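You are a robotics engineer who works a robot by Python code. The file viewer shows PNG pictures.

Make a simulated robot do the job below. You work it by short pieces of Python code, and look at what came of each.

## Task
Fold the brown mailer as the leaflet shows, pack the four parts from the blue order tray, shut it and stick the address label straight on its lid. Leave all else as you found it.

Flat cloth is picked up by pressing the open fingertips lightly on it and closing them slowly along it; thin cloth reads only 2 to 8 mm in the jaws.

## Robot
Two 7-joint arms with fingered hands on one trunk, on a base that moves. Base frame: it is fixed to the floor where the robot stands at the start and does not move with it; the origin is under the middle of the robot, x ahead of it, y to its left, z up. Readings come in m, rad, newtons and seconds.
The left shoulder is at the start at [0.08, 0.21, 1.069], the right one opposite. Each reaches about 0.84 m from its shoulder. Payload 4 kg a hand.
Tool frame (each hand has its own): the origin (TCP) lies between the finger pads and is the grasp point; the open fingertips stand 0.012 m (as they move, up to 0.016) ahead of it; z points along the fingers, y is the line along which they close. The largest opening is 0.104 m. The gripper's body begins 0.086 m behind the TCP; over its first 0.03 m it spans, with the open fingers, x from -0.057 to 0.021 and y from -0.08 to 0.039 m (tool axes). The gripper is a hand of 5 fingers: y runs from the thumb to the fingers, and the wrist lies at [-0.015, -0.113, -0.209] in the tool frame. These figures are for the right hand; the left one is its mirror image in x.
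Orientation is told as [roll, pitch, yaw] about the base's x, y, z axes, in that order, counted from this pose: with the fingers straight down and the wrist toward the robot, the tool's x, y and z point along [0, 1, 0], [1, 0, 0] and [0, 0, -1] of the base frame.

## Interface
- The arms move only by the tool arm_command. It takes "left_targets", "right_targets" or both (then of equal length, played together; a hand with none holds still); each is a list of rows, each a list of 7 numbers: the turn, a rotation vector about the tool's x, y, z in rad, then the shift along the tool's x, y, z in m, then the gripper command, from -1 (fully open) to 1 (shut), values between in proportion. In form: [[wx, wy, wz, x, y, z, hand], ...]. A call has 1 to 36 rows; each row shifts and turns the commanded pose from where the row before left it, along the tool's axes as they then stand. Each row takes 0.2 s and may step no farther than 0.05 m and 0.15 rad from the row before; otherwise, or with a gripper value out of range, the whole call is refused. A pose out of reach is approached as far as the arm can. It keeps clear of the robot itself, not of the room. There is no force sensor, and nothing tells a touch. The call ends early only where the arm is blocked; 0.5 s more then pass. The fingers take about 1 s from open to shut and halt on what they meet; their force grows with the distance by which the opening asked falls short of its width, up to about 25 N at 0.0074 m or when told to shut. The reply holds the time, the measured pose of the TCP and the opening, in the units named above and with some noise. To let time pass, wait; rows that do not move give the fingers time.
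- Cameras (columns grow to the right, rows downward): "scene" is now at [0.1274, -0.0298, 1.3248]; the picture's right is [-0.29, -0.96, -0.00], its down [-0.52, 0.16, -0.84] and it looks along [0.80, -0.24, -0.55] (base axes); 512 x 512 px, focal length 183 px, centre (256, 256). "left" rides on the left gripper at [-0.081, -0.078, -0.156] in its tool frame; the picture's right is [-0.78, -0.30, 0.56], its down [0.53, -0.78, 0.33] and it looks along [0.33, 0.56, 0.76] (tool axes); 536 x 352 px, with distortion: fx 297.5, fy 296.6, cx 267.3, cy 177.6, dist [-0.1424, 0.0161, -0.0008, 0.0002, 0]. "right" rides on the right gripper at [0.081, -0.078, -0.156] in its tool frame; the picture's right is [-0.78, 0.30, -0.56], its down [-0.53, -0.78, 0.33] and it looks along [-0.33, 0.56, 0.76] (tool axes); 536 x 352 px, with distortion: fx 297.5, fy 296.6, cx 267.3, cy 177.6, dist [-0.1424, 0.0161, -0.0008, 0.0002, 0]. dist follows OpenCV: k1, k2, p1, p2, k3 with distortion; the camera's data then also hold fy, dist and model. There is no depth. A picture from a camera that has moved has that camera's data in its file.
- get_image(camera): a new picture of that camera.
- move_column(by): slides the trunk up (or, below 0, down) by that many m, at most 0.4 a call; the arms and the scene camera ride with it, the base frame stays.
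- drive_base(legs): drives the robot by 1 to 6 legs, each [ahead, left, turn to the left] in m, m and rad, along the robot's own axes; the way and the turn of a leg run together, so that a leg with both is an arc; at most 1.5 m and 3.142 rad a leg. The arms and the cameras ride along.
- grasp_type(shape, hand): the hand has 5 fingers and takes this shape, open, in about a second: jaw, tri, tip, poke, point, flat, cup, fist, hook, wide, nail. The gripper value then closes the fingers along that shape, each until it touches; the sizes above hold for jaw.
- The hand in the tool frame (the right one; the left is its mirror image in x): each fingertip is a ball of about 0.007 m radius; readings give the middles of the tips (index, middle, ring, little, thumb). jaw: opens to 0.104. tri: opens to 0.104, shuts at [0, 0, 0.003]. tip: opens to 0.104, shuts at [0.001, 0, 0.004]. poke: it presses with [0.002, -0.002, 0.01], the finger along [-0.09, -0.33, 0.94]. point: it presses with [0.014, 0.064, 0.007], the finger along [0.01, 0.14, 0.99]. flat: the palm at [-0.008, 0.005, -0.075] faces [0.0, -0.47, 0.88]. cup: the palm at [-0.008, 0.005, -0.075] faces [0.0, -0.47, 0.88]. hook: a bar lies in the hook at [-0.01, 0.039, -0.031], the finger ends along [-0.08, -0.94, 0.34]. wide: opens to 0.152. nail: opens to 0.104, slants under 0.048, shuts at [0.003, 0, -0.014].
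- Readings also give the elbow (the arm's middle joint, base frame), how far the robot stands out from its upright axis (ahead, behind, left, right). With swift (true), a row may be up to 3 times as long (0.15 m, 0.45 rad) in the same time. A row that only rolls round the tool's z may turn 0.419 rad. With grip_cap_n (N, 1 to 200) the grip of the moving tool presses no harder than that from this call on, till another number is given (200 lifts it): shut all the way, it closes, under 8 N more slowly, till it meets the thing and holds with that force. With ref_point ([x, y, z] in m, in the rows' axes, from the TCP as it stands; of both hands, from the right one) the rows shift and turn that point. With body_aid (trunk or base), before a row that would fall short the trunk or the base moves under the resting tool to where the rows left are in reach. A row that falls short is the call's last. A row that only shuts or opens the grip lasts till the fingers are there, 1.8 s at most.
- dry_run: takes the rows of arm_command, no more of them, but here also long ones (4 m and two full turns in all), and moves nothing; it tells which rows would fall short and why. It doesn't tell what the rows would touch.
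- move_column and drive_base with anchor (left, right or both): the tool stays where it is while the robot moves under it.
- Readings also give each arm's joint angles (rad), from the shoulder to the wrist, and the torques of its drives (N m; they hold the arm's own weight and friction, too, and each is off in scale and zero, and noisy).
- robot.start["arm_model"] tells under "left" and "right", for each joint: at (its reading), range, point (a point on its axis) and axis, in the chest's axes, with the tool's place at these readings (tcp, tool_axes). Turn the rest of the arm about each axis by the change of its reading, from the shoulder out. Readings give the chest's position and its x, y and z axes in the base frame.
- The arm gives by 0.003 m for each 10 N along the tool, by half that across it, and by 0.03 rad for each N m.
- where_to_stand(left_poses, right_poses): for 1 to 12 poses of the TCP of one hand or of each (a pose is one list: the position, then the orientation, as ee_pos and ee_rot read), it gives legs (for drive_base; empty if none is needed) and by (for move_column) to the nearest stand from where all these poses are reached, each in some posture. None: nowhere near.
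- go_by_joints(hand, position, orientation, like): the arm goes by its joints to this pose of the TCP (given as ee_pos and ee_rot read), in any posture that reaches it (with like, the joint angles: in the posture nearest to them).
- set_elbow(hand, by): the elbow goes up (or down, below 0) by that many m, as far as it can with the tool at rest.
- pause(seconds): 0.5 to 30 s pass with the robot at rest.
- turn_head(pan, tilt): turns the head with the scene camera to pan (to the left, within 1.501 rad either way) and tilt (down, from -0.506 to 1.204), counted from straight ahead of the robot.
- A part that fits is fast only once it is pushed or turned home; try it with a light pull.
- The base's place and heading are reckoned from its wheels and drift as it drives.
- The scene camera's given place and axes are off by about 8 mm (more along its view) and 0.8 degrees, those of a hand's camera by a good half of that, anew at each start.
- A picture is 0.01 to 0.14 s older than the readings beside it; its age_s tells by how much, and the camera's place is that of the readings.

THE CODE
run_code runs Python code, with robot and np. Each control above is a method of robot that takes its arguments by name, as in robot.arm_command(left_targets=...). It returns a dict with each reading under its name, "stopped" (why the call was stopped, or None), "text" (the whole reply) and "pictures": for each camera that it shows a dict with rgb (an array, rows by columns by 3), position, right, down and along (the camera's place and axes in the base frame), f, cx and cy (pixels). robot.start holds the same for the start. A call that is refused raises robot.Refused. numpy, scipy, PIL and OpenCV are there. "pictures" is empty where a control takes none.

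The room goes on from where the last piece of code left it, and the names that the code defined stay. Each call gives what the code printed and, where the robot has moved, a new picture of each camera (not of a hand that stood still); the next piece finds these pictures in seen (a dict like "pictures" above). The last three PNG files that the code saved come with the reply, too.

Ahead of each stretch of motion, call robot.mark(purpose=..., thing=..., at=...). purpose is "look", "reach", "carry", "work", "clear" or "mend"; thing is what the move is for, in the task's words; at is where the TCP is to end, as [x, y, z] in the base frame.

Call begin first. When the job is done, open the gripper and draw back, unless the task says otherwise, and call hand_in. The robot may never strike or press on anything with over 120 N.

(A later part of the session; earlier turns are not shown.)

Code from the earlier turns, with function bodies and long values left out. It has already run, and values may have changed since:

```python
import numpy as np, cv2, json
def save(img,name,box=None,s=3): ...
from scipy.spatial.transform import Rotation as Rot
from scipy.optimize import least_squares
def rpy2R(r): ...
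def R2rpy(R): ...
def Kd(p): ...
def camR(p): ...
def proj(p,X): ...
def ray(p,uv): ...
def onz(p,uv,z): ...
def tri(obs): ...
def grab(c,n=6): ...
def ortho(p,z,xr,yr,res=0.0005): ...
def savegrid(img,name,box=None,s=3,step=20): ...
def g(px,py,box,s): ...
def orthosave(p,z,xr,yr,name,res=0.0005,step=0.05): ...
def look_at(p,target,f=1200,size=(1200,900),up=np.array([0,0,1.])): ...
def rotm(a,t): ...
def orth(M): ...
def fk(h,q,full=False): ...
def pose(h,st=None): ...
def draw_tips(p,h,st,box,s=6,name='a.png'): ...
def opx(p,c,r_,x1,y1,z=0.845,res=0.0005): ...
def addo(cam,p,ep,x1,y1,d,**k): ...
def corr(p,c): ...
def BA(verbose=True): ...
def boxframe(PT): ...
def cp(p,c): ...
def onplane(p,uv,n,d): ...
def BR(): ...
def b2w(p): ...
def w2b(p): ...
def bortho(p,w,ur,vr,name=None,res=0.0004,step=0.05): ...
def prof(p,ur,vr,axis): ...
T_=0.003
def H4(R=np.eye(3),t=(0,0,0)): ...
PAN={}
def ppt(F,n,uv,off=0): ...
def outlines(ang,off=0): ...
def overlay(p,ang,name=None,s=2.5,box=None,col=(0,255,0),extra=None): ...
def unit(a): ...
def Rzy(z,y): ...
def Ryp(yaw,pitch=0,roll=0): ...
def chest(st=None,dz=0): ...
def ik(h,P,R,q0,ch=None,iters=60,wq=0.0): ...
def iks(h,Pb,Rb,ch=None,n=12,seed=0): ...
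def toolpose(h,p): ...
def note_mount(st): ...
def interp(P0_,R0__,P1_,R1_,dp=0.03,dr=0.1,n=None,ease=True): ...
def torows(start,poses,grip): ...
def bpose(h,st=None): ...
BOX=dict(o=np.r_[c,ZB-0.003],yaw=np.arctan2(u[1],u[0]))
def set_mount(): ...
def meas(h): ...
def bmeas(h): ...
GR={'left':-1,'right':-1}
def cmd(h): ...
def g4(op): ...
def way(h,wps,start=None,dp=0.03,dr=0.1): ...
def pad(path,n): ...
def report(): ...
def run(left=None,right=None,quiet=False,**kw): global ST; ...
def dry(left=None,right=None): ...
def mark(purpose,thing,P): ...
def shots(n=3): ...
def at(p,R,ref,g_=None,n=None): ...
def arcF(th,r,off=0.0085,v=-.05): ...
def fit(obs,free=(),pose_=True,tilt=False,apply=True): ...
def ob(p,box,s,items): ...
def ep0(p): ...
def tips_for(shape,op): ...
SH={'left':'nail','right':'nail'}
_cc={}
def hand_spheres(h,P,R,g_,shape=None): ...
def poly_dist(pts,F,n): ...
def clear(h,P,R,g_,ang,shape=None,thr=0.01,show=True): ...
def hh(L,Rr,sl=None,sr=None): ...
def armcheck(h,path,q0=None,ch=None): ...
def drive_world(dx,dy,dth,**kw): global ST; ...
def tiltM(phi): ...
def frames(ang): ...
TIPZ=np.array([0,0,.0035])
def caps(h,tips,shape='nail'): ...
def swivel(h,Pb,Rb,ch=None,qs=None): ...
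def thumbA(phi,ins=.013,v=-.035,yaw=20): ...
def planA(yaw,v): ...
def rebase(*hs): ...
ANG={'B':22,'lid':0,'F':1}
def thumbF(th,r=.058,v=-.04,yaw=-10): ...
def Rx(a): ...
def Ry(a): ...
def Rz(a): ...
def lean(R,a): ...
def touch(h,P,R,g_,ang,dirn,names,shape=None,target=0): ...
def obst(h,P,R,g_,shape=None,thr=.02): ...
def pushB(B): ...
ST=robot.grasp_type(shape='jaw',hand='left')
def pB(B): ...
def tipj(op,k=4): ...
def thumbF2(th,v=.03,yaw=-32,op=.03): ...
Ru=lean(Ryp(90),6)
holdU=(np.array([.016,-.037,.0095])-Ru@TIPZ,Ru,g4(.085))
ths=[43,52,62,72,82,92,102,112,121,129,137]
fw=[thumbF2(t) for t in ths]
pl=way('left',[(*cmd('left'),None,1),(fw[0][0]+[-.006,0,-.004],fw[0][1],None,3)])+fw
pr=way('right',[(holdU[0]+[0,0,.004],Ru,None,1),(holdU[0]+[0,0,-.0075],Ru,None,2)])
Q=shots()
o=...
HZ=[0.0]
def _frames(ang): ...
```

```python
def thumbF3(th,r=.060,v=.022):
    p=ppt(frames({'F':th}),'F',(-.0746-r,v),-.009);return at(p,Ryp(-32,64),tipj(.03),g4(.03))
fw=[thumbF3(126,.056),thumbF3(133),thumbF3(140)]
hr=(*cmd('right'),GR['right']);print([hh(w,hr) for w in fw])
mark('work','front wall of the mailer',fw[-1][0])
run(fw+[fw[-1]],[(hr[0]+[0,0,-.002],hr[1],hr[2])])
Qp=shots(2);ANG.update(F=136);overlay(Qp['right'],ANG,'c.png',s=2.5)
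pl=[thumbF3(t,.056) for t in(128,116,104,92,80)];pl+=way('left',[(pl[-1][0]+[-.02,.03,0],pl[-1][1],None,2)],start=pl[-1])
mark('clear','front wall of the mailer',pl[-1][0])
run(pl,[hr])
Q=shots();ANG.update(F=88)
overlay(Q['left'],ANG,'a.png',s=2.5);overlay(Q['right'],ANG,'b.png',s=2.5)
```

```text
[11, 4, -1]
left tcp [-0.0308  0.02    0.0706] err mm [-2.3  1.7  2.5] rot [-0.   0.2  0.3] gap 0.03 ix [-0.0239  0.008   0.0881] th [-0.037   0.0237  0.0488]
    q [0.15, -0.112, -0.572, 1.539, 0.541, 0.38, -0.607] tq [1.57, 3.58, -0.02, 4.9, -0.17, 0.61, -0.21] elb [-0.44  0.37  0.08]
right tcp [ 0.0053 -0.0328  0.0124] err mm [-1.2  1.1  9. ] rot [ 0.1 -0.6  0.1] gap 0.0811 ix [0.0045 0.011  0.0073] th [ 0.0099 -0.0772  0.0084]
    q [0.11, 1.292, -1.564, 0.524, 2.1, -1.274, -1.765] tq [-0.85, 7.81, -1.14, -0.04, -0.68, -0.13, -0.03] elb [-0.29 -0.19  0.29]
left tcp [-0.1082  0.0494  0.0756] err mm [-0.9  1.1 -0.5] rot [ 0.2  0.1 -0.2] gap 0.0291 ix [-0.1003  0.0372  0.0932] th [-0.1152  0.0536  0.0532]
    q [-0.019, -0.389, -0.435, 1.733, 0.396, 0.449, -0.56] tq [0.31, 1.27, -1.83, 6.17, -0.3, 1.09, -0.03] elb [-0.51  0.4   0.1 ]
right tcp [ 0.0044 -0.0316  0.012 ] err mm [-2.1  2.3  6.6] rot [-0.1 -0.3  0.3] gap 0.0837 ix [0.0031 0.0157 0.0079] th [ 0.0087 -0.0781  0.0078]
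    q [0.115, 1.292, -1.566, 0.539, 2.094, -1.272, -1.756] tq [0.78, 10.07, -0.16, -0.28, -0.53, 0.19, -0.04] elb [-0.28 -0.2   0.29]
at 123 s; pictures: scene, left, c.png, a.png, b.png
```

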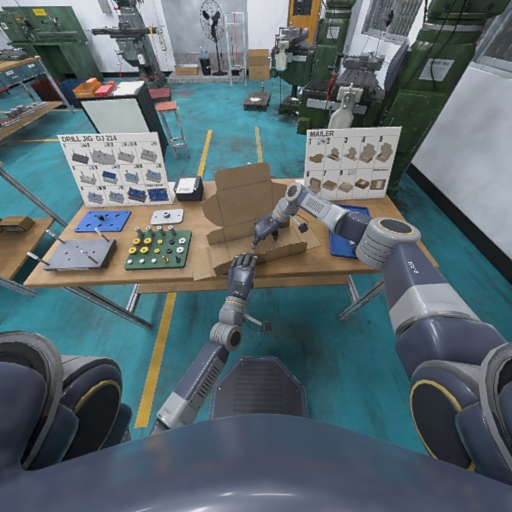

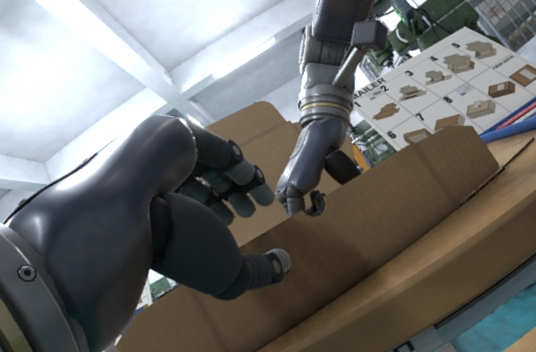

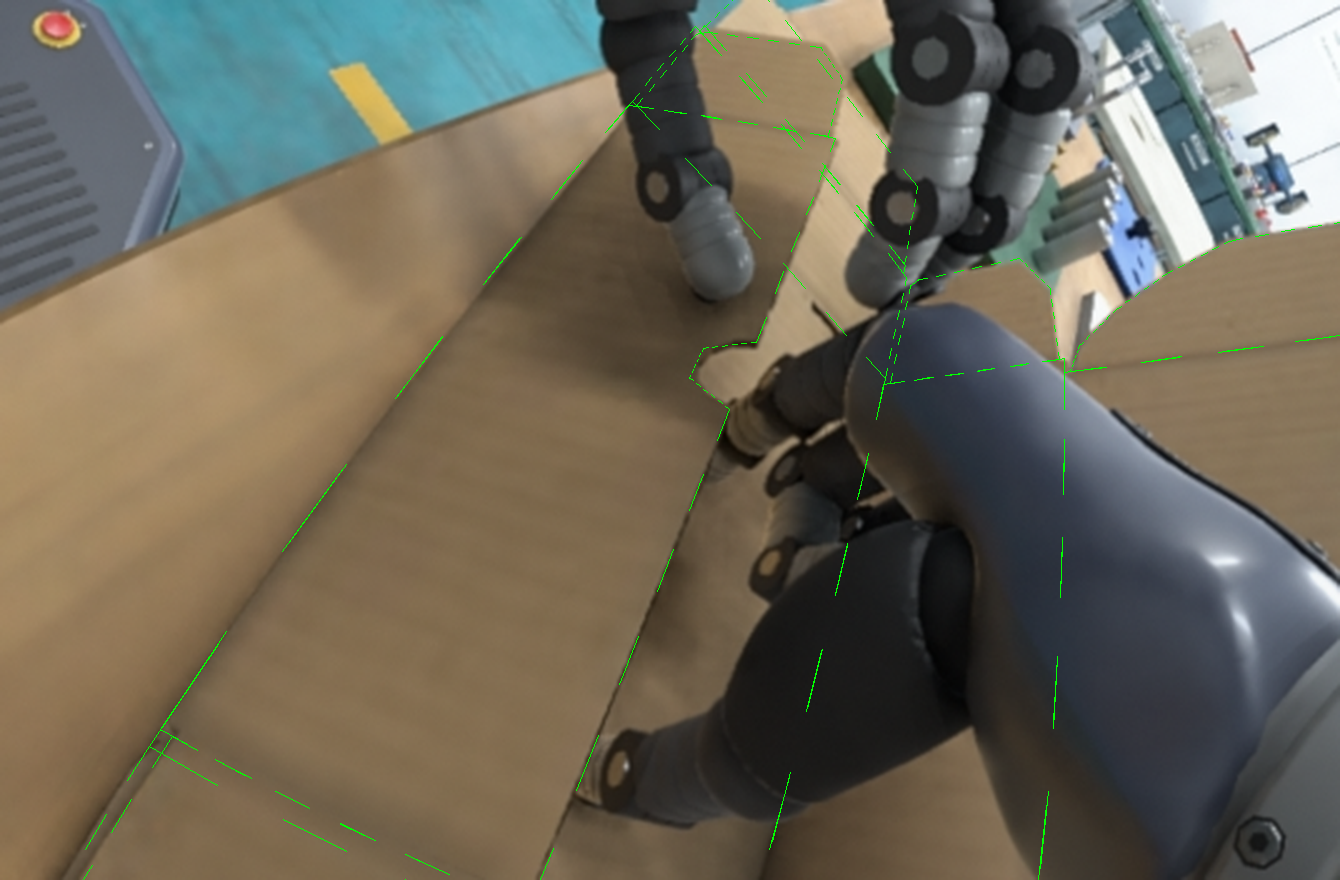

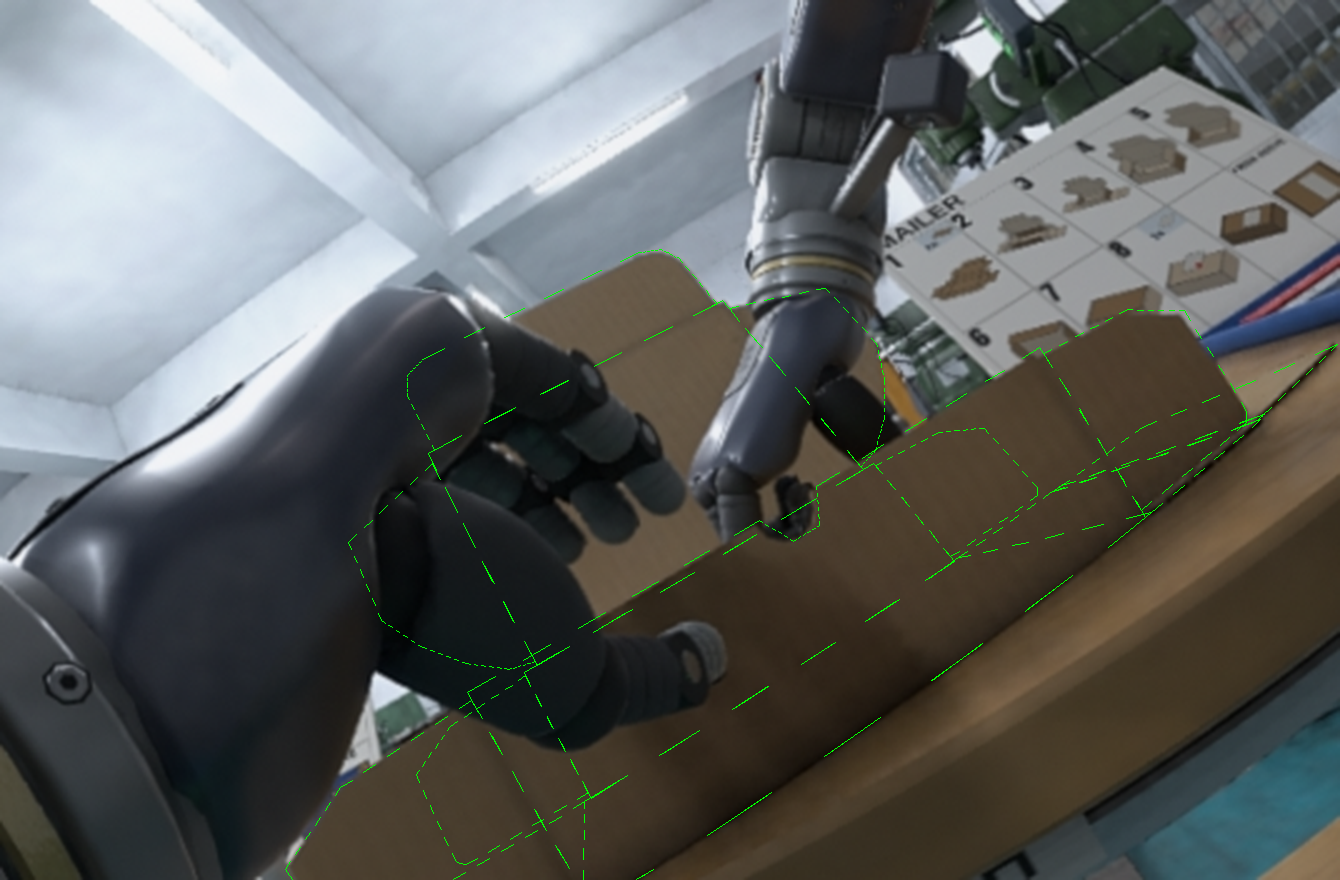

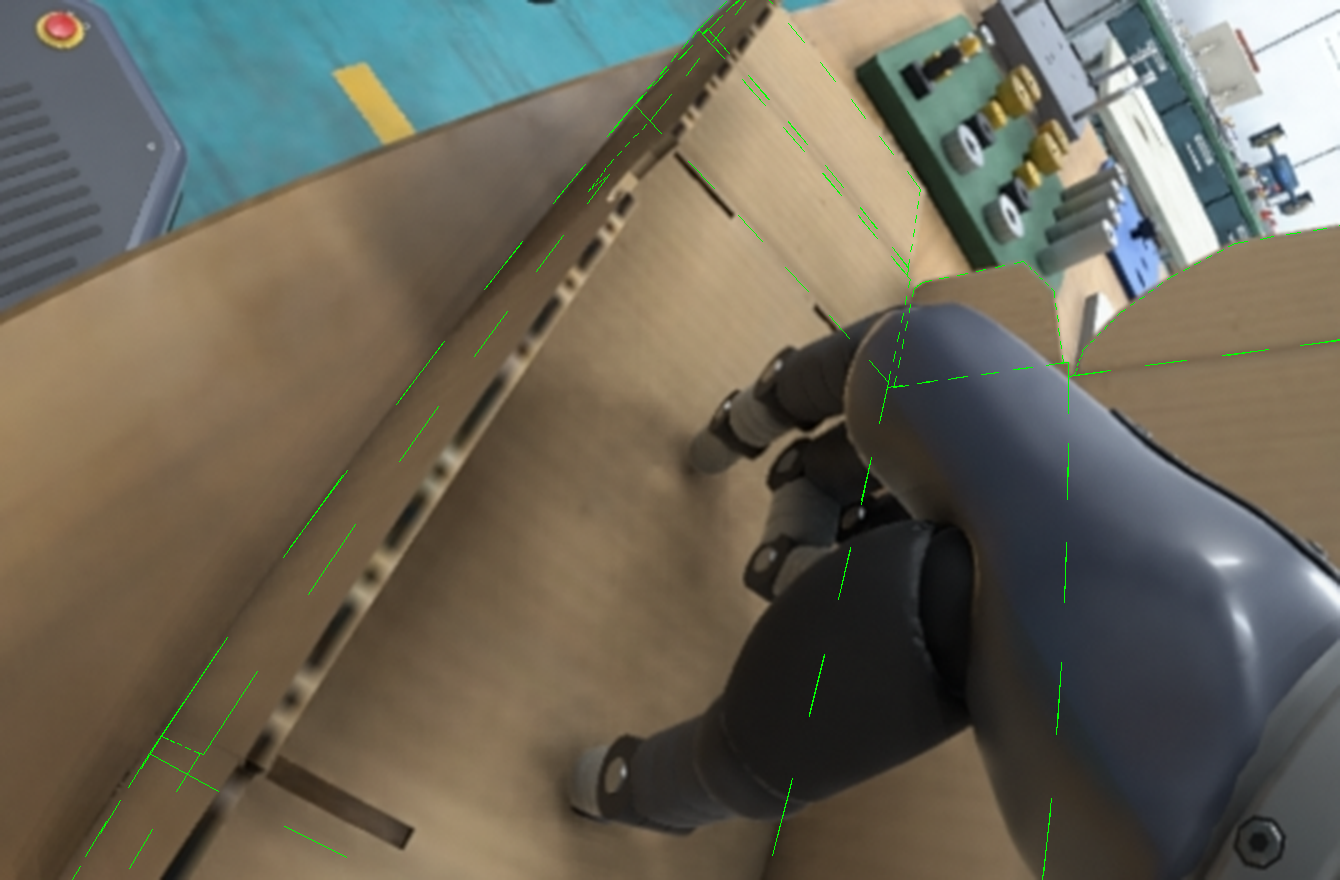

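```python
import inspect
Q=shots()
print(BOX,ANG)
report()
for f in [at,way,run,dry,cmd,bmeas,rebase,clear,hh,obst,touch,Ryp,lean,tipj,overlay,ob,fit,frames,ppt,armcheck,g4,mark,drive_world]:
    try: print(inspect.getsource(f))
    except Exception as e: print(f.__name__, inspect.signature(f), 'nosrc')
ANG['F']=95
overlay(Q['scene'],ANG,'s.png',3,(130,150,400,400))
overlay(Q['left'],ANG,'l.png',2)
overlay(Q['right'],ANG,'r.png',2)
```

```text
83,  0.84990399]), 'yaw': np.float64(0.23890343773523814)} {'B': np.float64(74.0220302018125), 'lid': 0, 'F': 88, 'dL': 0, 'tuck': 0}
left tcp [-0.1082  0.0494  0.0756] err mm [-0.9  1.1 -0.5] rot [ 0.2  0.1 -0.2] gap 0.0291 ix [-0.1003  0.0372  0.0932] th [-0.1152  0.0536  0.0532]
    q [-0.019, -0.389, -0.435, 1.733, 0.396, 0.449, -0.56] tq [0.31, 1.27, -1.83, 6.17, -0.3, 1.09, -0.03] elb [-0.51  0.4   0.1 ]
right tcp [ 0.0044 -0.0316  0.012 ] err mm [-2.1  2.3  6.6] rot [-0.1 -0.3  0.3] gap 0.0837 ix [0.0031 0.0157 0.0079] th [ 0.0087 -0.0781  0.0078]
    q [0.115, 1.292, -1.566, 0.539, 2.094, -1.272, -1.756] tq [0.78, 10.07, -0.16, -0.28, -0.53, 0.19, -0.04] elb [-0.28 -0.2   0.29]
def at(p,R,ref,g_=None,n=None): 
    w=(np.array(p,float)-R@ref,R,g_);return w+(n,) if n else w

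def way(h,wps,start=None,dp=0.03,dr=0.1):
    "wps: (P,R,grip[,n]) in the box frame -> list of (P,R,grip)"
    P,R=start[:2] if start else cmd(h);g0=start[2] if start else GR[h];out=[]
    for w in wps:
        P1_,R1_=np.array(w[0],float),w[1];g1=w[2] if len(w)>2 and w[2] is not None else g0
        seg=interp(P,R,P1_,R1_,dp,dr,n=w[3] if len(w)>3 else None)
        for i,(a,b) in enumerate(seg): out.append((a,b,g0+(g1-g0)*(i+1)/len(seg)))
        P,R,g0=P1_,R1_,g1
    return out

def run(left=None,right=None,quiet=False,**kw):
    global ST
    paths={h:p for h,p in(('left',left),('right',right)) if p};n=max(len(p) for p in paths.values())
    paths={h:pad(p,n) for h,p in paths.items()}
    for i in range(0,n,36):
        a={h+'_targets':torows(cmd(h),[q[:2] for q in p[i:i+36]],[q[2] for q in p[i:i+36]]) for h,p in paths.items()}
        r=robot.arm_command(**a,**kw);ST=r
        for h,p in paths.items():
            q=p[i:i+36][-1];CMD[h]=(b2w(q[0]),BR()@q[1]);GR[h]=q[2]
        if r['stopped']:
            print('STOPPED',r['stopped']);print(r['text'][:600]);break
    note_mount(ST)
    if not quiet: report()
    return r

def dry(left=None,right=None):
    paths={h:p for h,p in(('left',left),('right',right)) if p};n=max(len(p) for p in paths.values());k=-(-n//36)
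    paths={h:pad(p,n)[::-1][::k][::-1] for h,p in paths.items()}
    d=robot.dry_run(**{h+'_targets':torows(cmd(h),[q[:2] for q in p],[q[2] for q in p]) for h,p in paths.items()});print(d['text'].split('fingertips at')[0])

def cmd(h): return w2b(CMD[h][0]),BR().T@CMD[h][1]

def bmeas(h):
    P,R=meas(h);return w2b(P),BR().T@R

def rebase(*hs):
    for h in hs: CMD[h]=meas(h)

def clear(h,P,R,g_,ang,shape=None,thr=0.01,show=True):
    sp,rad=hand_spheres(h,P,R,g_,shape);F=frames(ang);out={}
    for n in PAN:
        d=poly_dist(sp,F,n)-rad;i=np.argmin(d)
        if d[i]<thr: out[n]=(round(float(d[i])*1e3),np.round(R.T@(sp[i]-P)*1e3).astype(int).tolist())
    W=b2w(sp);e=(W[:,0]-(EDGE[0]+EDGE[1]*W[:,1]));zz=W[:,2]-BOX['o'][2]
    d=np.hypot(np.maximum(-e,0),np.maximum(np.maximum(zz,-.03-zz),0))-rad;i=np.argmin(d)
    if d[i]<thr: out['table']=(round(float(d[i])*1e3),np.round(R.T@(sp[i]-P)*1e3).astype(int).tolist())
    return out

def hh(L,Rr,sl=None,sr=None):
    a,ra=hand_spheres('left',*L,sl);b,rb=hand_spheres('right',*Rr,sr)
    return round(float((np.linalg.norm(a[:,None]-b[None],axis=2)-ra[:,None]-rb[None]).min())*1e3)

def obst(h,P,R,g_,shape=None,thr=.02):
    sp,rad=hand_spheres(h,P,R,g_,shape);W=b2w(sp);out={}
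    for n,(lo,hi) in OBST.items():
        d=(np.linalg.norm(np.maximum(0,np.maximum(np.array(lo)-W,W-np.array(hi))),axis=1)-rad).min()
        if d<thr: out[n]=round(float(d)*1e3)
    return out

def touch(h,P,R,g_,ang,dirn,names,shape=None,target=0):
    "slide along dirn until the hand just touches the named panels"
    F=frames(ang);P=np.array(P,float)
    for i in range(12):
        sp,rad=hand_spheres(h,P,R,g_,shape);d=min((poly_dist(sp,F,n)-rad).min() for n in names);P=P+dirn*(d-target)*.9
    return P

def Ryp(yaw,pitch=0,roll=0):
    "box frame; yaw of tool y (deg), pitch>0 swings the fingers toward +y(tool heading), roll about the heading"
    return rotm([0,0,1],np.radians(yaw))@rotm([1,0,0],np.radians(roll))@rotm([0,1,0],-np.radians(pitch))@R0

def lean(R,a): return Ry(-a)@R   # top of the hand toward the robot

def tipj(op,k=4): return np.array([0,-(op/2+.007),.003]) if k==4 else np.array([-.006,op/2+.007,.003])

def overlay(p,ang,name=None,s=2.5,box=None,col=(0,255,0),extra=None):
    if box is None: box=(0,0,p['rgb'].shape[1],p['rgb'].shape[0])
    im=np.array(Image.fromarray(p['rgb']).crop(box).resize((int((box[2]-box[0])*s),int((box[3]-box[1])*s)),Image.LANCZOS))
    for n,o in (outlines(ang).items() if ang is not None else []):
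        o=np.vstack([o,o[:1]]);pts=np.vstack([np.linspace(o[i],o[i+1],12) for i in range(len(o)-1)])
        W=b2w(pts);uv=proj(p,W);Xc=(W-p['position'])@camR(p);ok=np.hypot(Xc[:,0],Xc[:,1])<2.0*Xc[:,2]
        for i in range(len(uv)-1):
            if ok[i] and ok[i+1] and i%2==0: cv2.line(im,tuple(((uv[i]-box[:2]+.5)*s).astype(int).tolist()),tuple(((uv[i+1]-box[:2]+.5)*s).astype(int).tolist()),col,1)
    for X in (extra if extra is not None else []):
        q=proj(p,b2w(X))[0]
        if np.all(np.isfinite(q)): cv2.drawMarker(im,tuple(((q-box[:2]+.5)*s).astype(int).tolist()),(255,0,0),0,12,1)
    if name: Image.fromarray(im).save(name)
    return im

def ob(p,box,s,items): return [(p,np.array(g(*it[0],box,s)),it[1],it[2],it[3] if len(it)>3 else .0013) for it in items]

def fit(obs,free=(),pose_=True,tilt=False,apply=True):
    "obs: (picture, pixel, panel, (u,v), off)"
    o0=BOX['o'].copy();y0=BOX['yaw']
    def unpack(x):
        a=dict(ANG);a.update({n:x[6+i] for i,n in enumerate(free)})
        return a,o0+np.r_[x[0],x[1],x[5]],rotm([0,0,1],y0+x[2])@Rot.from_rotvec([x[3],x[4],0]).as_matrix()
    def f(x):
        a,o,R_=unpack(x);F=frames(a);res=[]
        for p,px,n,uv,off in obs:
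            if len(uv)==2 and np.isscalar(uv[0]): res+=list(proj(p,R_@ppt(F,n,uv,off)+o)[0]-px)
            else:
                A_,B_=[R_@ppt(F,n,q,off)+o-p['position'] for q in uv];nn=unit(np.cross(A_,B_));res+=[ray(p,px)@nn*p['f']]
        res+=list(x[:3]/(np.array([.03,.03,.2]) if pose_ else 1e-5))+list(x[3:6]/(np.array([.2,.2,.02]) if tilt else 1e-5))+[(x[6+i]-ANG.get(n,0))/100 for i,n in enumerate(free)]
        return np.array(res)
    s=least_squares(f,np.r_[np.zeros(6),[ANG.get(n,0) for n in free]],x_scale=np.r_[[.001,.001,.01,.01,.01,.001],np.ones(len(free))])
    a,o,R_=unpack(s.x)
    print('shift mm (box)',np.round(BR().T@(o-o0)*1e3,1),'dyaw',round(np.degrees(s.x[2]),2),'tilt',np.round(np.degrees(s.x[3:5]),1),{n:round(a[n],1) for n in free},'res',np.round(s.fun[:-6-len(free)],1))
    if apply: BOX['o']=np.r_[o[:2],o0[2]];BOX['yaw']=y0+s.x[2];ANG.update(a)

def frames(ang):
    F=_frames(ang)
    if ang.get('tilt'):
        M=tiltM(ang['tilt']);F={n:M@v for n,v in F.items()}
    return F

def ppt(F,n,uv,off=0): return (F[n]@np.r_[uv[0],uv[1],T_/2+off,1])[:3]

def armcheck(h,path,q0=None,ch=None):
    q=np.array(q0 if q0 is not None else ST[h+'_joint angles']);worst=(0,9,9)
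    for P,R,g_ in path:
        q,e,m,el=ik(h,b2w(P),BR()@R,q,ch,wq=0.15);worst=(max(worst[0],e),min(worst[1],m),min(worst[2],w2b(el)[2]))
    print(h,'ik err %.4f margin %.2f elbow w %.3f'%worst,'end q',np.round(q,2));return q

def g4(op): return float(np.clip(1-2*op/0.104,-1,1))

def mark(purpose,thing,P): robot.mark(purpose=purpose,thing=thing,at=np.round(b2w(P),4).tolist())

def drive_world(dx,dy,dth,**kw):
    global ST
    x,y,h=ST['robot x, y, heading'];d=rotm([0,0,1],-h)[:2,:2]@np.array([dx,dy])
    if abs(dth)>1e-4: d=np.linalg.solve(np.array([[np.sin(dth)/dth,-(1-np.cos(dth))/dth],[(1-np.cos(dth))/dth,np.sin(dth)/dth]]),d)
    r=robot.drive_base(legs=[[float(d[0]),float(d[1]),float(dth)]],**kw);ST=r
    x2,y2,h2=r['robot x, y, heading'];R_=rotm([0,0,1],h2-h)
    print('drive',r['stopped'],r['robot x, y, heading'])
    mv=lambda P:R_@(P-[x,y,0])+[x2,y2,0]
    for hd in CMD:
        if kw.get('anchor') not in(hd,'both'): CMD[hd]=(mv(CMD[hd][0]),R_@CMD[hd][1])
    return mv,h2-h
at 123 s; pictures: s.png, l.png, r.png
```

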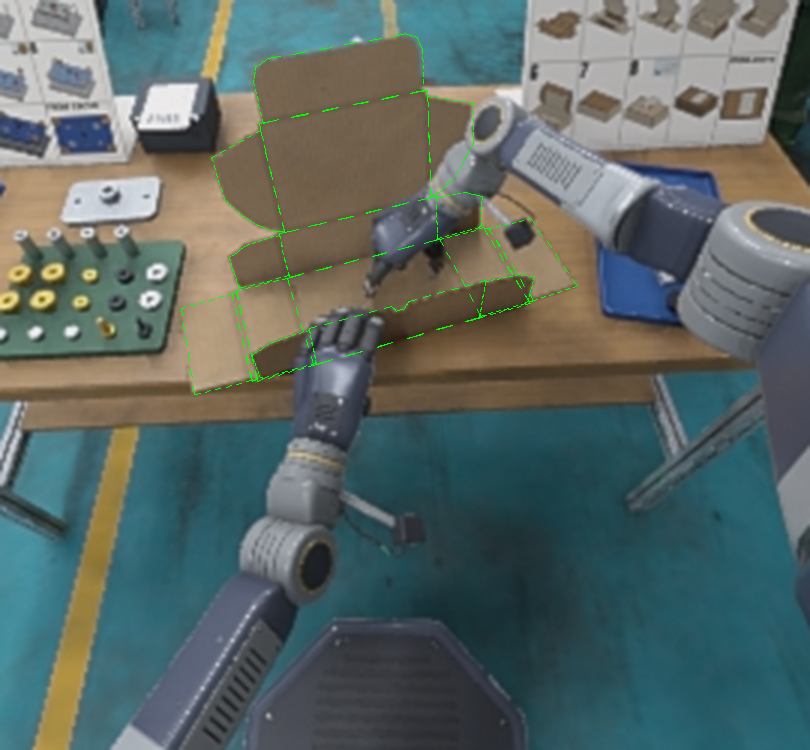

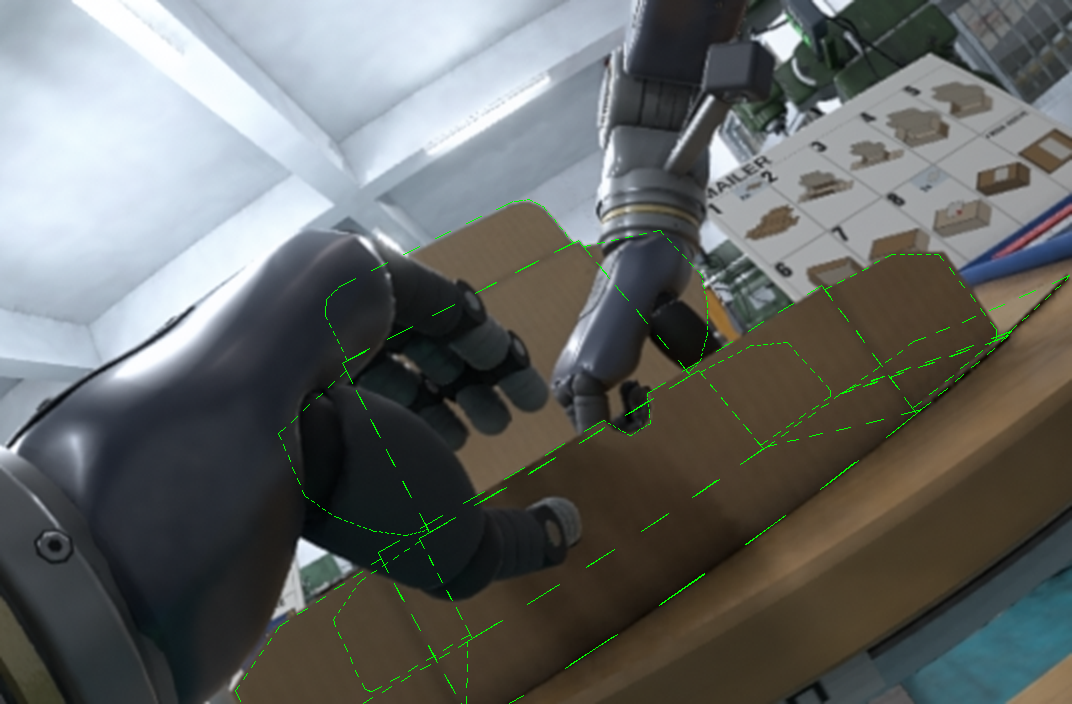

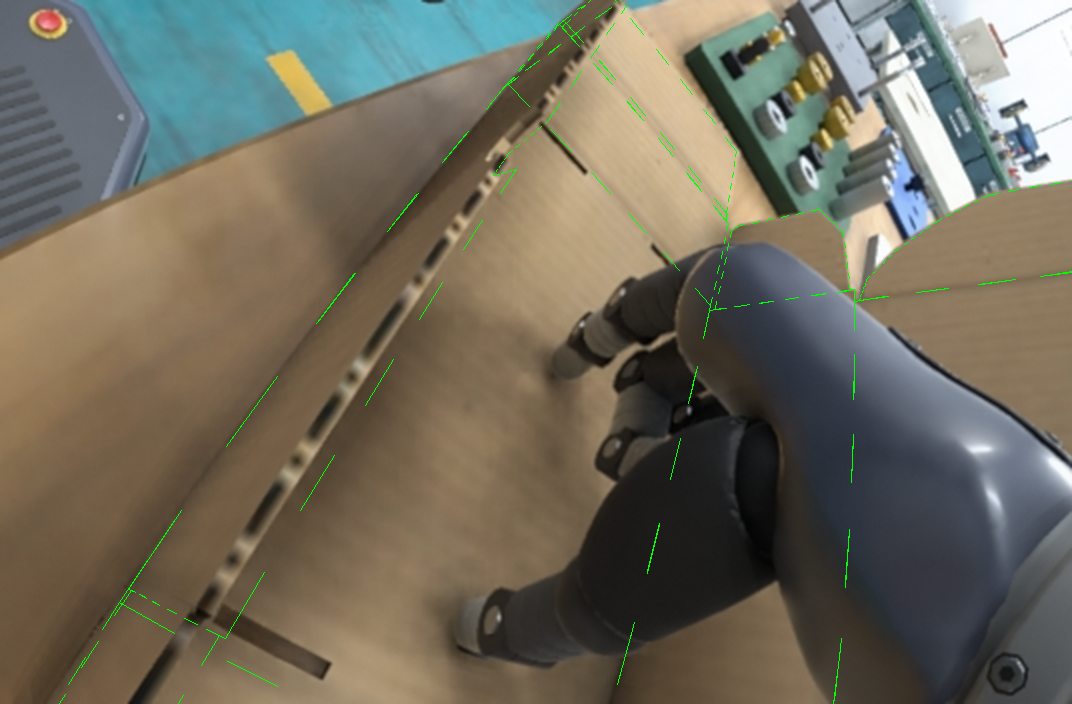

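```python
ANG.update(F=95,B=75)
MAXO={'wide':.152}
WZ=[[.0,.104,.152],[.003,.003,-.013]]
_tf0=tips_for if '_tf0' not in globals() else _tf0
def tips_for(shape,op):
    if shape=='wide':
        t=np.array(_tf0('jaw',op));t[:,2]+=np.interp(op,*WZ)-.003;return t
    return _tf0(shape,op)
def hand_spheres(h,P,R,g_,shape=None):
    shape=shape or SH[h];op=round((1-g_)/2*MAXO.get(shape,.104),3);k=(h,shape,op)
    if k not in _cc:
        t=np.array(tips_for(shape,op));t[:,0]*=(-1 if h=='left' else 1);_cc[k]=caps(h,t)
    sp,rad=_cc[k];return sp@R.T+P,rad
def gw(op): return float(np.clip(1-2*op/0.152,-1,1))
def tipsH(h,shape,op):
    t=np.array(tips_for(shape,op),float);t[:,0]*=(-1 if h=='left' else 1);return t
def two_tips(h,th,ix,zdir,shape='wide'):
    "pose that puts thumb and index centres at th, ix, fingers roughly along zdir"
    d=np.linalg.norm(ix-th);op=min(np.sqrt(max(d*d-.006**2,1e-6))-.014,MAXO.get(shape,.104));t=tipsH(h,shape,op)
    Rt=Rzy_y(t[0]-t[4],[0,0,1]);Rb=Rzy_y(ix-th,zdir);R_=Rb@Rt.T
    return (th+ix)/2-R_@(t[0]+t[4])/2,R_,1-2*op/MAXO.get(shape,.104)
def Rzy_y(y,z):
    y=unit(np.array(y,float));z=np.array(z,float);z=unit(z-y*(z@y));return np.c_[np.cross(y,z),y,z]
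def earpts(s,eF,eB,rF,rB,hF=.036,hB=.036,off=.007):
    L='L' if s>0 else 'R';a=dict(ANG);a['eF'+L]=eF;a['eB'+L]=eB;F=frames(a)
    return ppt(F,'eF'+L,(-.0746-hF,s*(.112+rF)),-.0015-off),ppt(F,'eB'+L,(.0746+hB,s*(.112+rB)),-.0015-off),a
def chk(h,path,ang=None,step=1,other=None):
    o=other or ('right' if h=='left' else 'left');O=(*bmeas(o),GR[o])
    for i,p in enumerate(path):
        if i%step==0 or i==len(path)-1: print(i,np.round(p[0],3),round(p[2],2),clear(h,*p,ang or ANG),obst(h,*p),'hh',hh(p,O) if h=='left' else hh(O,p))
zd=np.array([0,-np.sin(np.radians(42)),-np.cos(np.radians(42))])
for e,r_ in[(0,.06),(15,.058),(30,.056),(60,.054),(90,.054),(105,.054),(122,.054)]:
    th,ix,a=earpts(1,e,e,r_,r_,.038,.036-.012*np.sin(np.radians(e)));p=two_tips('left',th,ix,zd)
    print(e,np.round(th,3),np.round(ix,3),round(p[2],2),clear('left',*p,a,'wide'),obst('left',*p,'wide'),hh(p,(*bmeas('right'),GR['right']),'wide'))
```

```text
0 [-0.08   0.172  0.04 ] [0.092 0.172 0.034] -1.0 {'eFL': (-3, [0, -83, -14]), 'eBL': (-3, [-6, 83, -13])} {} 154
15 [-0.065  0.17   0.039] [0.077 0.17  0.035] -0.67 {'eFL': (0, [0, -68, -24]), 'eBL': (-3, [-6, 68, -24]), 'SL': (8, [28, 71, -8]), 'TL': (6, [28, 71, -8]), 'IL': (5, [28, 71, -8]), 'table': (8, [28, 71, -8])} {} 148
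30 [-0.051  0.165  0.038] [0.062 0.165 0.036] -0.3 {'eFL': (0, [0, -56, 2]), 'eBL': (0, [-6, 57, 3]), 'SL': (6, [28, 58, 0]), 'TL': (5, [28, 58, 0]), 'IL': (5, [28, 58, 0]), 'table': (8, [28, 58, 0])} {} 138
60 [-0.029  0.146  0.036] [0.04  0.146 0.037] 0.28 {'eFL': (0, [0, -35, 2]), 'eBL': (0, [-6, 35, 3]), 'SL': (7, [28, 36, 0]), 'TL': (9, [43, 35, -17]), 'IL': (9, [43, 35, -17]), 'table': (10, [28, 36, 0])} {} 114
90 [-0.017  0.121  0.035] [0.029 0.121 0.039] 0.58 {'eFL': (0, [0, -23, 2]), 'eBL': (0, [-6, 23, 3]), 'SL': (8, [28, 24, 0])} {} 86
105 [-0.017  0.106  0.035] [0.028 0.106 0.039] 0.59 {'eFL': (0, [0, -23, 2]), 'eBL': (0, [-6, 23, 3]), 'SL': (8, [28, 24, 0])} {} 72
122 [-0.021  0.091  0.035] [0.033 0.091 0.039] 0.48 {'base': (9, [28, 28, 0]), 'eFL': (0, [0, -27, 2]), 'eBL': (0, [-6, 27, 3]), 'SL': (9, [28, 28, 0])} {} 58
at 123 s; pictures: none, as the robot has not moved
```

```python
zd=np.array([0,-np.sin(np.radians(38)),-np.cos(np.radians(38))])
pre=two_tips('left',np.array([-.092,.178,.048]),np.array([.074,.212,.047]),zd)
print(pre)
rebase('left')
P0l,R0l=cmd('left')
via=(np.array([-.085,.15,.125]),Ryp(-8,35,-18),-.6)
path=way('left',[via,(pre[0]+[0,.005,.025],pre[1],-1)],dp=.025,dr=.1)
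chk('left',path)
print(clear('left',pre[0]+[0,.005,.025],pre[1],-1,ANG,'wide'),clear('left',*pre,ANG,'wide'),obst('left',*pre,'wide'))
q=armcheck('left',path)
dry(left=path)
```

```text
(array([-0.00793141,  0.18927879,  0.03495505]), array([[-0.19815639,  0.97239826,  0.12318955],
       [ 0.76960004,  0.23218498, -0.59481587],
       [-0.60700068, -0.02305988, -0.79436667]]), -1.0)
0 [-0.105  0.064  0.083] 0.28 {} {} hh 81
1 [-0.102  0.078  0.09 ] 0.13 {} {} hh 86
2 [-0.098  0.093  0.097] -0.02 {} {} hh 94
3 [-0.095  0.107  0.104] -0.16 {} {} hh 104
4 [-0.092  0.121  0.111] -0.31 {} {} hh 117
5 [-0.088  0.136  0.118] -0.45 {} {} hh 131
6 [-0.085  0.15   0.125] -0.6 {} {} hh 146
7 [-0.074  0.156  0.116] -0.66 {} {} hh 146
8 [-0.063  0.163  0.106] -0.71 {} {} hh 147
9 [-0.052  0.169  0.097] -0.77 {} {} hh 149
10 [-0.041  0.175  0.088] -0.83 {} {} hh 153
11 [-0.03   0.182  0.079] -0.89 {'eFL': (7, [0, -56, 2])} {} hh 156
12 [-0.019  0.188  0.069] -0.94 {'eFL': (-1, [0, -58, 2])} {} hh 156
13 [-0.008  0.194  0.06 ] -1.0 {'eFL': (-3, [0, -59, 2])} {} hh 157
{} {} {}
left ik err 0.0000 margin 0.29 elbow w 0.074 end q [ 0.83  0.04 -0.68  1.98  0.24 -1.17  0.67]
left hand would fall short: row 11, 12, 13, 14 (row 11: joint 5 at its end (1 is at the shoulder); short by 0.015 m and 0.087 rad; another posture of the arm reaches the last pose; with body_aid the robot looks for a place from which the rows are in reach)
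left
at 123 s; pictures: scene
```

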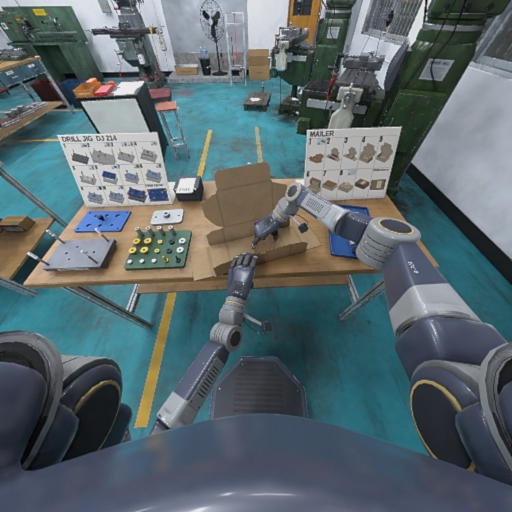

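```python
def Rside(s,phi,lam):
    "thumb-index line in the v-w plane; phi=0 fingers down (thumb outside), 90 thumb below; lam leans the hand toward the robot"
    return Rx(-s*phi)@Ry(-lam)@Ryp(-s*90)
keys={'ears':pre[:2],'ears2':p[:2],
 'lift0':at([-.058,.25,-.008],Ryp(-30,68),tipj(.104))[:2],
 'lift1':at([-.05,.135,.052],Ryp(-40,85),tipj(.104))[:2],
 'r90':at([-.03,.126,.045],Rside(1,90,45),tipj(.06))[:2],
 'r55':at([-.02,.124,.045],Rside(1,55,35),tipj(.06))[:2],
 'r0':at([-.01,.124,.04],Rside(1,0,20),tipj(.06))[:2]}
for k,(P_,R_) in keys.items():
    print(k,np.round(R_[:,2],2),np.round(R_[:,1],2));o=swivel('left',P_,R_)
```

```text
ears [ 0.12 -0.59 -0.79] [ 0.97  0.23 -0.02]
   [ 1.4  -0.02 -1.24  1.92  0.22 -1.08  0.62] 0.47 [-0.42  0.35  0.07]
   [ 0.94 -0.01 -0.78  1.92  0.22 -1.08  0.64] 0.64 [-0.42  0.35  0.07]
   [-0.65 -0.01  0.79  1.92  0.22 -1.08  0.65] 0.64 [-0.42  0.35  0.07]
   [-0.18 -0.01  0.32  1.92  0.22 -1.08  0.65] 0.64 [-0.42  0.35  0.07]
   [ 0.52 -0.01 -0.37  1.92  0.22 -1.08  0.64] 0.64 [-0.42  0.35  0.07]
   [ 0.19 -0.01 -0.04  1.92  0.22 -1.08  0.64] 0.64 [-0.42  0.35  0.07]
ears2 [ 0.08 -0.67 -0.74] [1.   0.09 0.02]
   [ 1.09  0.34 -1.38  1.75  0.25 -0.86  1.08] 0.78 [-0.34  0.43  0.09]
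   [-1.17  0.3   1.32  1.76  0.19 -0.99  0.37] 0.7 [-0.41  0.26  0.09]
   [ 0.6   0.14 -0.72  1.75  0.24 -0.91  0.8 ] 0.81 [-0.37  0.37  0.07]
   [-0.48  0.12  0.47  1.75  0.23 -0.94  0.64] 0.81 [-0.39  0.33  0.07]
   [-0.03  0.1  -0.03  1.75  0.23 -0.93  0.7 ] 0.81 [-0.38  0.34  0.07]
lift0 [ 0.8  -0.46 -0.37] [ 0.32 -0.19  0.93]
   [-1.6  -0.96  0.51  1.61  1.3   1.19 -0.51] 0.19 [-0.31  0.59  0.22]
   [-1.16 -0.75  0.6   1.61  0.79  0.85 -0.28] 0.41 [-0.42  0.56  0.16]
   [-0.77 -0.58  0.57  1.61  0.25  0.71  0.08] 0.57 [-0.48  0.5   0.13]
   [-0.34 -0.46  0.43  1.61 -0.27  0.71  0.45] 0.69 [-0.52  0.44  0.11]
   [ 1.08 -0.42 -0.32  1.61  1.96 -1.09 -2.15] 0.73 [-0.5   0.26  0.11]
   [-0.05 -0.41  0.3   1.61  2.61 -0.76 -2.51] 0.25 [-0.53  0.4   0.11]
   [ 0.36 -0.38  0.08  1.61 -0.8   0.86  0.81] 0.77 [-0.53  0.34  0.1 ]
   [ 0.5  -0.38 -0.    1.61  2.26 -0.9  -2.29] 0.61 [-0.52  0.33  0.1 ]
lift1 [ 0.76 -0.64 -0.09] [ 0.07 -0.06  1.  ]
   [-1.68 -0.66  0.78  1.51 -2.26 -1.13  2.76] 0.19 [-0.32  0.53  0.15]
   [ 1.46  0.66 -2.36  1.51  0.89  1.13 -0.38] 0.21 [-0.32  0.53  0.15]
   [-1.31 -0.47  0.76  1.51  0.46  0.95 -0.13] 0.56 [-0.4   0.5   0.11]
   [ 1.25 -0.42 -0.73  1.51  2.13 -1.21 -2.34] 0.62 [-0.49  0.25  0.11]
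   [-0.75 -0.3   0.52  1.51 -0.02  0.89  0.19] 0.85 [-0.45  0.44  0.09]
   [ 0.61 -0.28 -0.41  1.51 -0.66  1.02  0.61] 0.87 [-0.49  0.33  0.09]
   [ 0.39 -0.26 -0.26  1.51  2.59 -0.98 -2.59] 0.28 [-0.49  0.35  0.09]
   [ 0.26 -0.25 -0.17  1.51 -0.5   0.96  0.52] 0.9 [-0.49  0.36  0.09]
   [-0.19 -0.25  0.15  1.51 -0.31  0.92  0.39] 0.9 [-0.48  0.39  0.09]
r90 [ 0.71 -0.71 -0.  ] [ 0. -0.  1.]
   [ 1.24  0.63 -2.22  1.22  0.82  1.32 -0.18] 0.35 [-0.29  0.5   0.14]
   [-1.6  -0.4   1.05  1.22  0.34  1.17  0.06] 0.27 [-0.37  0.47  0.1 ]
   [ 1.47 -0.24 -1.03  1.22  2.28 -1.33 -2.43] 0.4 [-0.45  0.28  0.09]
   [-1.32 -0.25  1.03  1.22  0.02  1.13  0.25] 0.55 [-0.41  0.43  0.09]
   [-0.9  -0.14  0.81  1.22 -0.23  1.15  0.39] 0.86 [-0.43  0.4   0.08]
   [ 0.73 -0.11 -0.56  1.22 -0.56  1.22  0.57] 0.79 [-0.44  0.34  0.08]
   [ 0.55 -0.1  -0.4   1.22  2.62 -1.21 -2.59] 0.24 [-0.44  0.35  0.08]
   [-0.41 -0.1   0.42  1.22 -0.36  1.17  0.46] 0.84 [-0.44  0.37  0.08]
   [ 0.35 -0.09 -0.23  1.22 -0.49  1.2   0.53] 0.81 [-0.44  0.35  0.08]
   [-0.22 -0.09  0.26  1.22  2.75 -1.18 -2.66] 0.12 [-0.44  0.37  0.08]
   [ 0.01 -0.09  0.06  1.22 -0.43  1.18  0.5 ] 0.82 [-0.44  0.36  0.08]
r55 [ 0.57 -0.67 -0.47] [ 0.   -0.57  0.82]
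   [ 1.22  1.02 -2.21  1.58  0.89  0.64 -0.32] 0.35 [-0.24  0.56  0.23]
   [-1.75 -0.8   1.08  1.58  0.29  0.49  0.08] 0.12 [-0.3   0.55  0.17]
   [ 1.42  0.77 -2.05  1.58  0.21  0.49  0.14] 0.45 [-0.31  0.55  0.17]
   [-1.54 -0.52  1.22  1.58 -0.56  0.54  0.7 ] 0.33 [-0.37  0.5   0.12]
   [-1.5  -0.47  1.24  1.58  2.46 -0.57 -2.36] 0.36 [-0.38  0.49  0.11]
   [-1.32 -0.27  1.28  1.58 -1.07  0.73  1.01] 0.54 [-0.41  0.43  0.09]
   [-0.91 -0.09  1.05  1.58  1.82 -0.9  -2.04] 0.96 [-0.42  0.38  0.08]
   [-0.85 -0.08  1.01  1.58 -1.33  0.91  1.1 ] 0.98 [-0.42  0.37  0.08]
   [-0.48 -0.05  0.67  1.58  1.77 -0.95 -2.03] 0.97 [-0.43  0.36  0.08]
   [ 0.86 -0.05 -0.6   1.58  1.7  -1.02 -2.01] 0.98 [-0.43  0.34  0.08]
   [-0.41 -0.05  0.6   1.58 -1.38  0.96  1.12] 0.98 [-0.43  0.36  0.08]
   [-0.09 -0.04  0.31  1.58 -1.4   0.97  1.12] 0.98 [-0.43  0.36  0.08]
   [-0.03 -0.04  0.25  1.58  1.74 -0.97 -2.02] 0.98 [-0.43  0.36  0.08]
   [ 0.36 -0.04 -0.13  1.58 -1.42  0.99  1.12] 0.98 [-0.43  0.35  0.08]
r0 [ 0.34  0.   -0.94] [ 0. -1.  0.]
   [ 0.43  1.86 -2.45  1.63  0.31 -0.05  1.16] 0.11 [-0.12  0.39  0.48]
   [ 0.69  0.67 -1.12  1.63  0.8  -1.2  -0.8 ] 0.81 [-0.23  0.43  0.13]
   [-0.79  0.6   1.    1.63  0.1  -1.58 -1.55] 0.43 [-0.34  0.19  0.12]
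   [ 0.41  0.48 -0.66  1.63  0.63 -1.35 -0.98] 0.65 [-0.27  0.37  0.1 ]
   [ 0.32  0.45 -0.53  1.63 -2.55  1.38  2.11] 0.31 [-0.28  0.36  0.1 ]
   [-0.35  0.43  0.35  1.63  0.36 -1.51 -1.28] 0.5 [-0.32  0.27  0.09]
   [-0.05  0.41 -0.05  1.63  0.46 -1.46 -1.16] 0.55 [-0.3   0.31  0.09]
   [-0.11  0.41  0.03  1.63 -2.7   1.47  1.95] 0.16 [-0.31  0.3   0.09]
at 123 s; pictures: none, as the robot has not moved
```

```python
def fkb(h,q,ch=None):
    cp_,cR=ch or chest();p_,r_=fk(h,q)[:2];return w2b(cR@p_+cp_),BR().T@cR@r_
def qtrace(h,path,q0=None,ch=None,wq=0.0,show=True):
    q=np.array(q0 if q0 is not None else ST[h+'_joint angles']);out=[]
    for i,(P,R,g_) in enumerate(path):
        q,e,m,el=ik(h,b2w(P),BR()@R,q,ch,wq=wq);out.append(q)
        if show: print(i,np.round(q,2),'e %.3f'%e,np.round(w2b(el),2))
    return out
qa=np.array(ST['left_joint angles'])
pre_=(pre[0]+[0,.018,.02],pre[1],-1)
qb=ik('left',b2w(pre_[0]),BR()@pre_[1],[.3,0,-.15,1.92,.22,-1.08,.64])[0];print(qb)
Pm,Rm=fkb('left',(qa+qb)/2);print(Pm,Rm[:,2])
qm=ik('left',b2w(np.array([-.075,.165,.125])),BR()@fkb('left',qa*.7+qb*.3)[1],qa*.7+qb*.3)[0];print(qm)
for s_ in np.linspace(0,1,11):
    P_,R_=fkb('left',qa+(qb-qa)*s_);print(round(s_,1),np.round(P_,3),clear('left',P_,R_,GR['left']+(-1-GR['left'])*s_,ANG))
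```

```text
[ 0.33321279  0.01634422 -0.11673491  1.97393873  0.27187992 -1.16748157
  0.5953769 ]
[-0.03029833  0.09167857  0.05531749] [ 0.41046607 -0.56285146 -0.717437  ]
[-0.53535927 -0.52824327  0.40778561  2.14150116  0.66983727 -0.14333935
 -0.23317099]
0.0 [-0.111  0.051  0.077] {}
0.1 [-0.092  0.051  0.072] {}
0.2 [-0.074  0.055  0.067] {'F': (9, [0, -29, 2])}
0.3 [-0.057  0.064  0.062] {'F': (-3, [0, -33, 2])}
0.4 [-0.043  0.076  0.059] {'F': (-9, [0, -39, -2])}
0.5 [-0.03   0.092  0.055] {'F': (-9, [0, -45, -12]), 'eFL': (-5, [0, -46, -16])}
0.6 [-0.02   0.111  0.053] {'F': (2, [0, -47, -12]), 'eFL': (-11, [0, -49, -21])}
0.7 [-0.013  0.132  0.052] {'eFL': (-12, [0, -49, -40])}
0.8 [-0.008  0.156  0.052] {'eFL': (-7, [0, -52, -28])}
0.9 [-0.006  0.181  0.053] {'eFL': (-3, [0, -55, -12])}
1.0 [-0.008  0.207  0.055] {'eFL': (3, [0, -59, 2])}
at 123 s; pictures: none, as the robot has not moved
```

```python
def bez(pts,s):
    pts=[np.array(p,float) for p in pts]
    while len(pts)>1: pts=[a+(b-a)*s for a,b in zip(pts,pts[1:])]
    return pts[0]
def wristpath(h,qa,qb,pts,g0,g1,n,ch=None):
    out=[];q=qa.copy()
    for s_ in np.arange(1,n+1)/n:
        ql=qa+(qb-qa)*s_;Pd=bez(pts,s_)
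        f=lambda x:np.r_[(fkb(h,np.r_[x,ql[4:]],ch)[0]-Pd)*1e3,(x-ql[:4])*np.array([3,1,3,1])]
        x=least_squares(f,ql[:4]).x;P_,R_=fkb(h,np.r_[x,ql[4:]],ch);out.append((Pd,R_,g0+(g1-g0)*s_))
    return out
path=wristpath('left',qa,qb,[P0l,[-.115,.12,.125],[-.045,.23,.13],pre_[0]],GR['left'],-1,13)
path[-1]=pre_
chk('left',path)
print([round(np.linalg.norm(Rot.from_matrix(a[1].T@b[1]).as_rotvec()),2) for a,b in zip([(P0l,R0l)]+path,path)])
qtrace('left',path);dry(left=path)
```

```text
0 [-0.108  0.066  0.086] 0.31 {} {} hh 86
1 [-0.106  0.084  0.095] 0.2 {} {} hh 96
2 [-0.102  0.102  0.102] 0.09 {} {} hh 106
3 [-0.096  0.121  0.108] -0.01 {} {} hh 118
4 [-0.088  0.139  0.111] -0.12 {} {} hh 131
5 [-0.079  0.155  0.112] -0.23 {} {} hh 144
6 [-0.07   0.171  0.111] -0.34 {} {} hh 155
7 [-0.059  0.184  0.108] -0.45 {} {} hh 165
8 [-0.048  0.196  0.103] -0.56 {} {} hh 174
9 [-0.038  0.204  0.095] -0.67 {} {} hh 180
10 [-0.027  0.209  0.084] -0.78 {} {} hh 179
11 [-0.017  0.21   0.071] -0.89 {'eFL': (9, [0, -56, 2])} {} hh 176
12 [-0.008  0.207  0.055] -1 {'eFL': (3, [0, -59, 2])} {'greenparts': 14} hh 169
[np.float64(0.1), np.float64(0.1), np.float64(0.09), np.float64(0.09), np.float64(0.09), np.float64(0.09), np.float64(0.09), np.float64(0.09), np.float64(0.1), np.float64(0.1), np.float64(0.11), np.float64(0.12), np.float64(0.13)]
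0 [-0.02 -0.43 -0.39  1.83  0.43  0.33 -0.51] e 0.000 [-0.53  0.41  0.11]
1 [ 0.   -0.48 -0.35  1.93  0.48  0.21 -0.47] e 0.000 [-0.54  0.41  0.12]
2 [ 0.06 -0.51 -0.32  2.01  0.53  0.08 -0.45] e 0.000 [-0.55  0.4   0.12]
3 [ 0.14 -0.53 -0.31  2.08  0.57 -0.05 -0.42] e 0.000 [-0.56  0.39  0.12]
4 [ 0.26 -0.53 -0.32  2.13  0.58 -0.2  -0.38] e 0.000 [-0.56  0.37  0.12]
5 [ 0.39 -0.52 -0.34  2.17  0.56 -0.34 -0.31] e 0.000 [-0.56  0.35  0.12]
6 [ 0.51 -0.49 -0.37  2.19  0.51 -0.48 -0.22] e 0.000 [-0.55  0.33  0.12]
7 [ 0.61 -0.44 -0.41  2.19  0.46 -0.6  -0.1 ] e 0.000 [-0.54  0.32  0.11]
8 [ 0.69 -0.37 -0.44  2.18  0.4  -0.72  0.03] e 0.000 [-0.52  0.31  0.1 ]
9 [ 0.75 -0.29 -0.48  2.16  0.35 -0.83  0.17] e 0.000 [-0.49  0.32  0.09]
10 [ 0.79 -0.2  -0.52  2.12  0.3  -0.94  0.31] e 0.000 [-0.47  0.32  0.08]
11 [ 0.81 -0.1  -0.56  2.06  0.28 -1.06  0.46] e 0.000 [-0.44  0.34  0.08]
12 [ 0.8   0.02 -0.59  1.97  0.27 -1.17  0.6 ] e 0.000 [-0.41  0.35  0.07]
every row is in reach
left
at 123 s; pictures: scene
```

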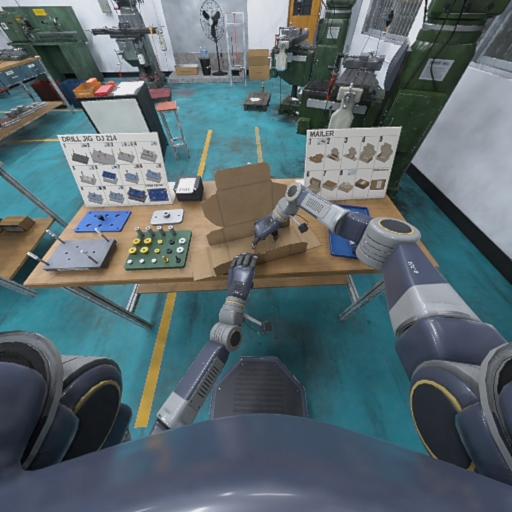

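```python
path=path[:12];path[-1]=(path[-1][0],path[-1][1],-1)
print(obst('left',*path[-1],'wide'),clear('left',*path[-1],ANG,'wide'))
def keep(h): return [(*cmd(h),GR[h])]
mark('reach','left ears of the mailer',path[-1][0])
r=run(left=path,right=keep('right'))
ST=robot.grasp_type(shape='wide',hand='left');SH['left']='wide';GR['left']=-1
print(ST['left_fingertips'],ST['left_finger_gap']);report()
```

```text
{} {}
left tcp [-0.0159  0.2105  0.0696] err mm [ 1.2  0.2 -1.3] rot [-0.1 -0.1  0.3] gap 0.1036 ix [0.041 0.215 0.077] th [-0.0736  0.1969  0.0617]
    q [0.742, -0.108, -0.489, 2.065, 0.281, -1.044, 0.457] tq [-0.44, 3.11, -1.22, 5.54, 0.17, 0.93, -0.11] elb [-0.45  0.33  0.08]
right tcp [ 0.0044 -0.0315  0.012 ] err mm [-2.1  2.4  6.5] rot [-0.  -0.3  0.3] gap 0.084 ix [0.0031 0.0158 0.0079] th [ 0.0082 -0.0786  0.0079]
    q [0.119, 1.292, -1.566, 0.543, 2.094, -1.271, -1.754] tq [0.32, 9.77, -0.39, -0.29, -0.53, 0.31, -0.04] elb [-0.28 -0.2   0.29]
[[-0.0058, 0.0823, -0.0141], [0.0115, 0.0825, -0.0121], [0.0267, 0.0807, -0.0148], [0.0443, 0.0744, -0.0328], [0.0013, -0.0829, -0.0136]] 0.1495
left tcp [-0.0159  0.2103  0.0698] err mm [ 1.1  0.1 -1. ] rot [ 0.1 -0.2  0.3] gap 0.1495 ix [0.0615 0.2318 0.0936] th [-0.0994  0.2013  0.0705]
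    q [0.74, -0.108, -0.487, 2.065, 0.281, -1.044, 0.456] tq [0.28, 2.52, -1.23, 5.77, 0.22, 1.07, -0.05] elb [-0.45  0.33  0.08]
right tcp [ 0.0045 -0.0315  0.012 ] err mm [-2.   2.4  6.5] rot [-0.  -0.3  0.3] gap 0.084 ix [0.0031 0.0158 0.0079] th [ 0.0097 -0.0786  0.0088]
    q [0.117, 1.292, -1.566, 0.541, 2.094, -1.271, -1.754] tq [0.42, 10.43, -0.15, 0.05, -0.57, 0.33, -0.01] elb [-0.28 -0.2   0.29]
at 127 s; pictures: scene, left
```

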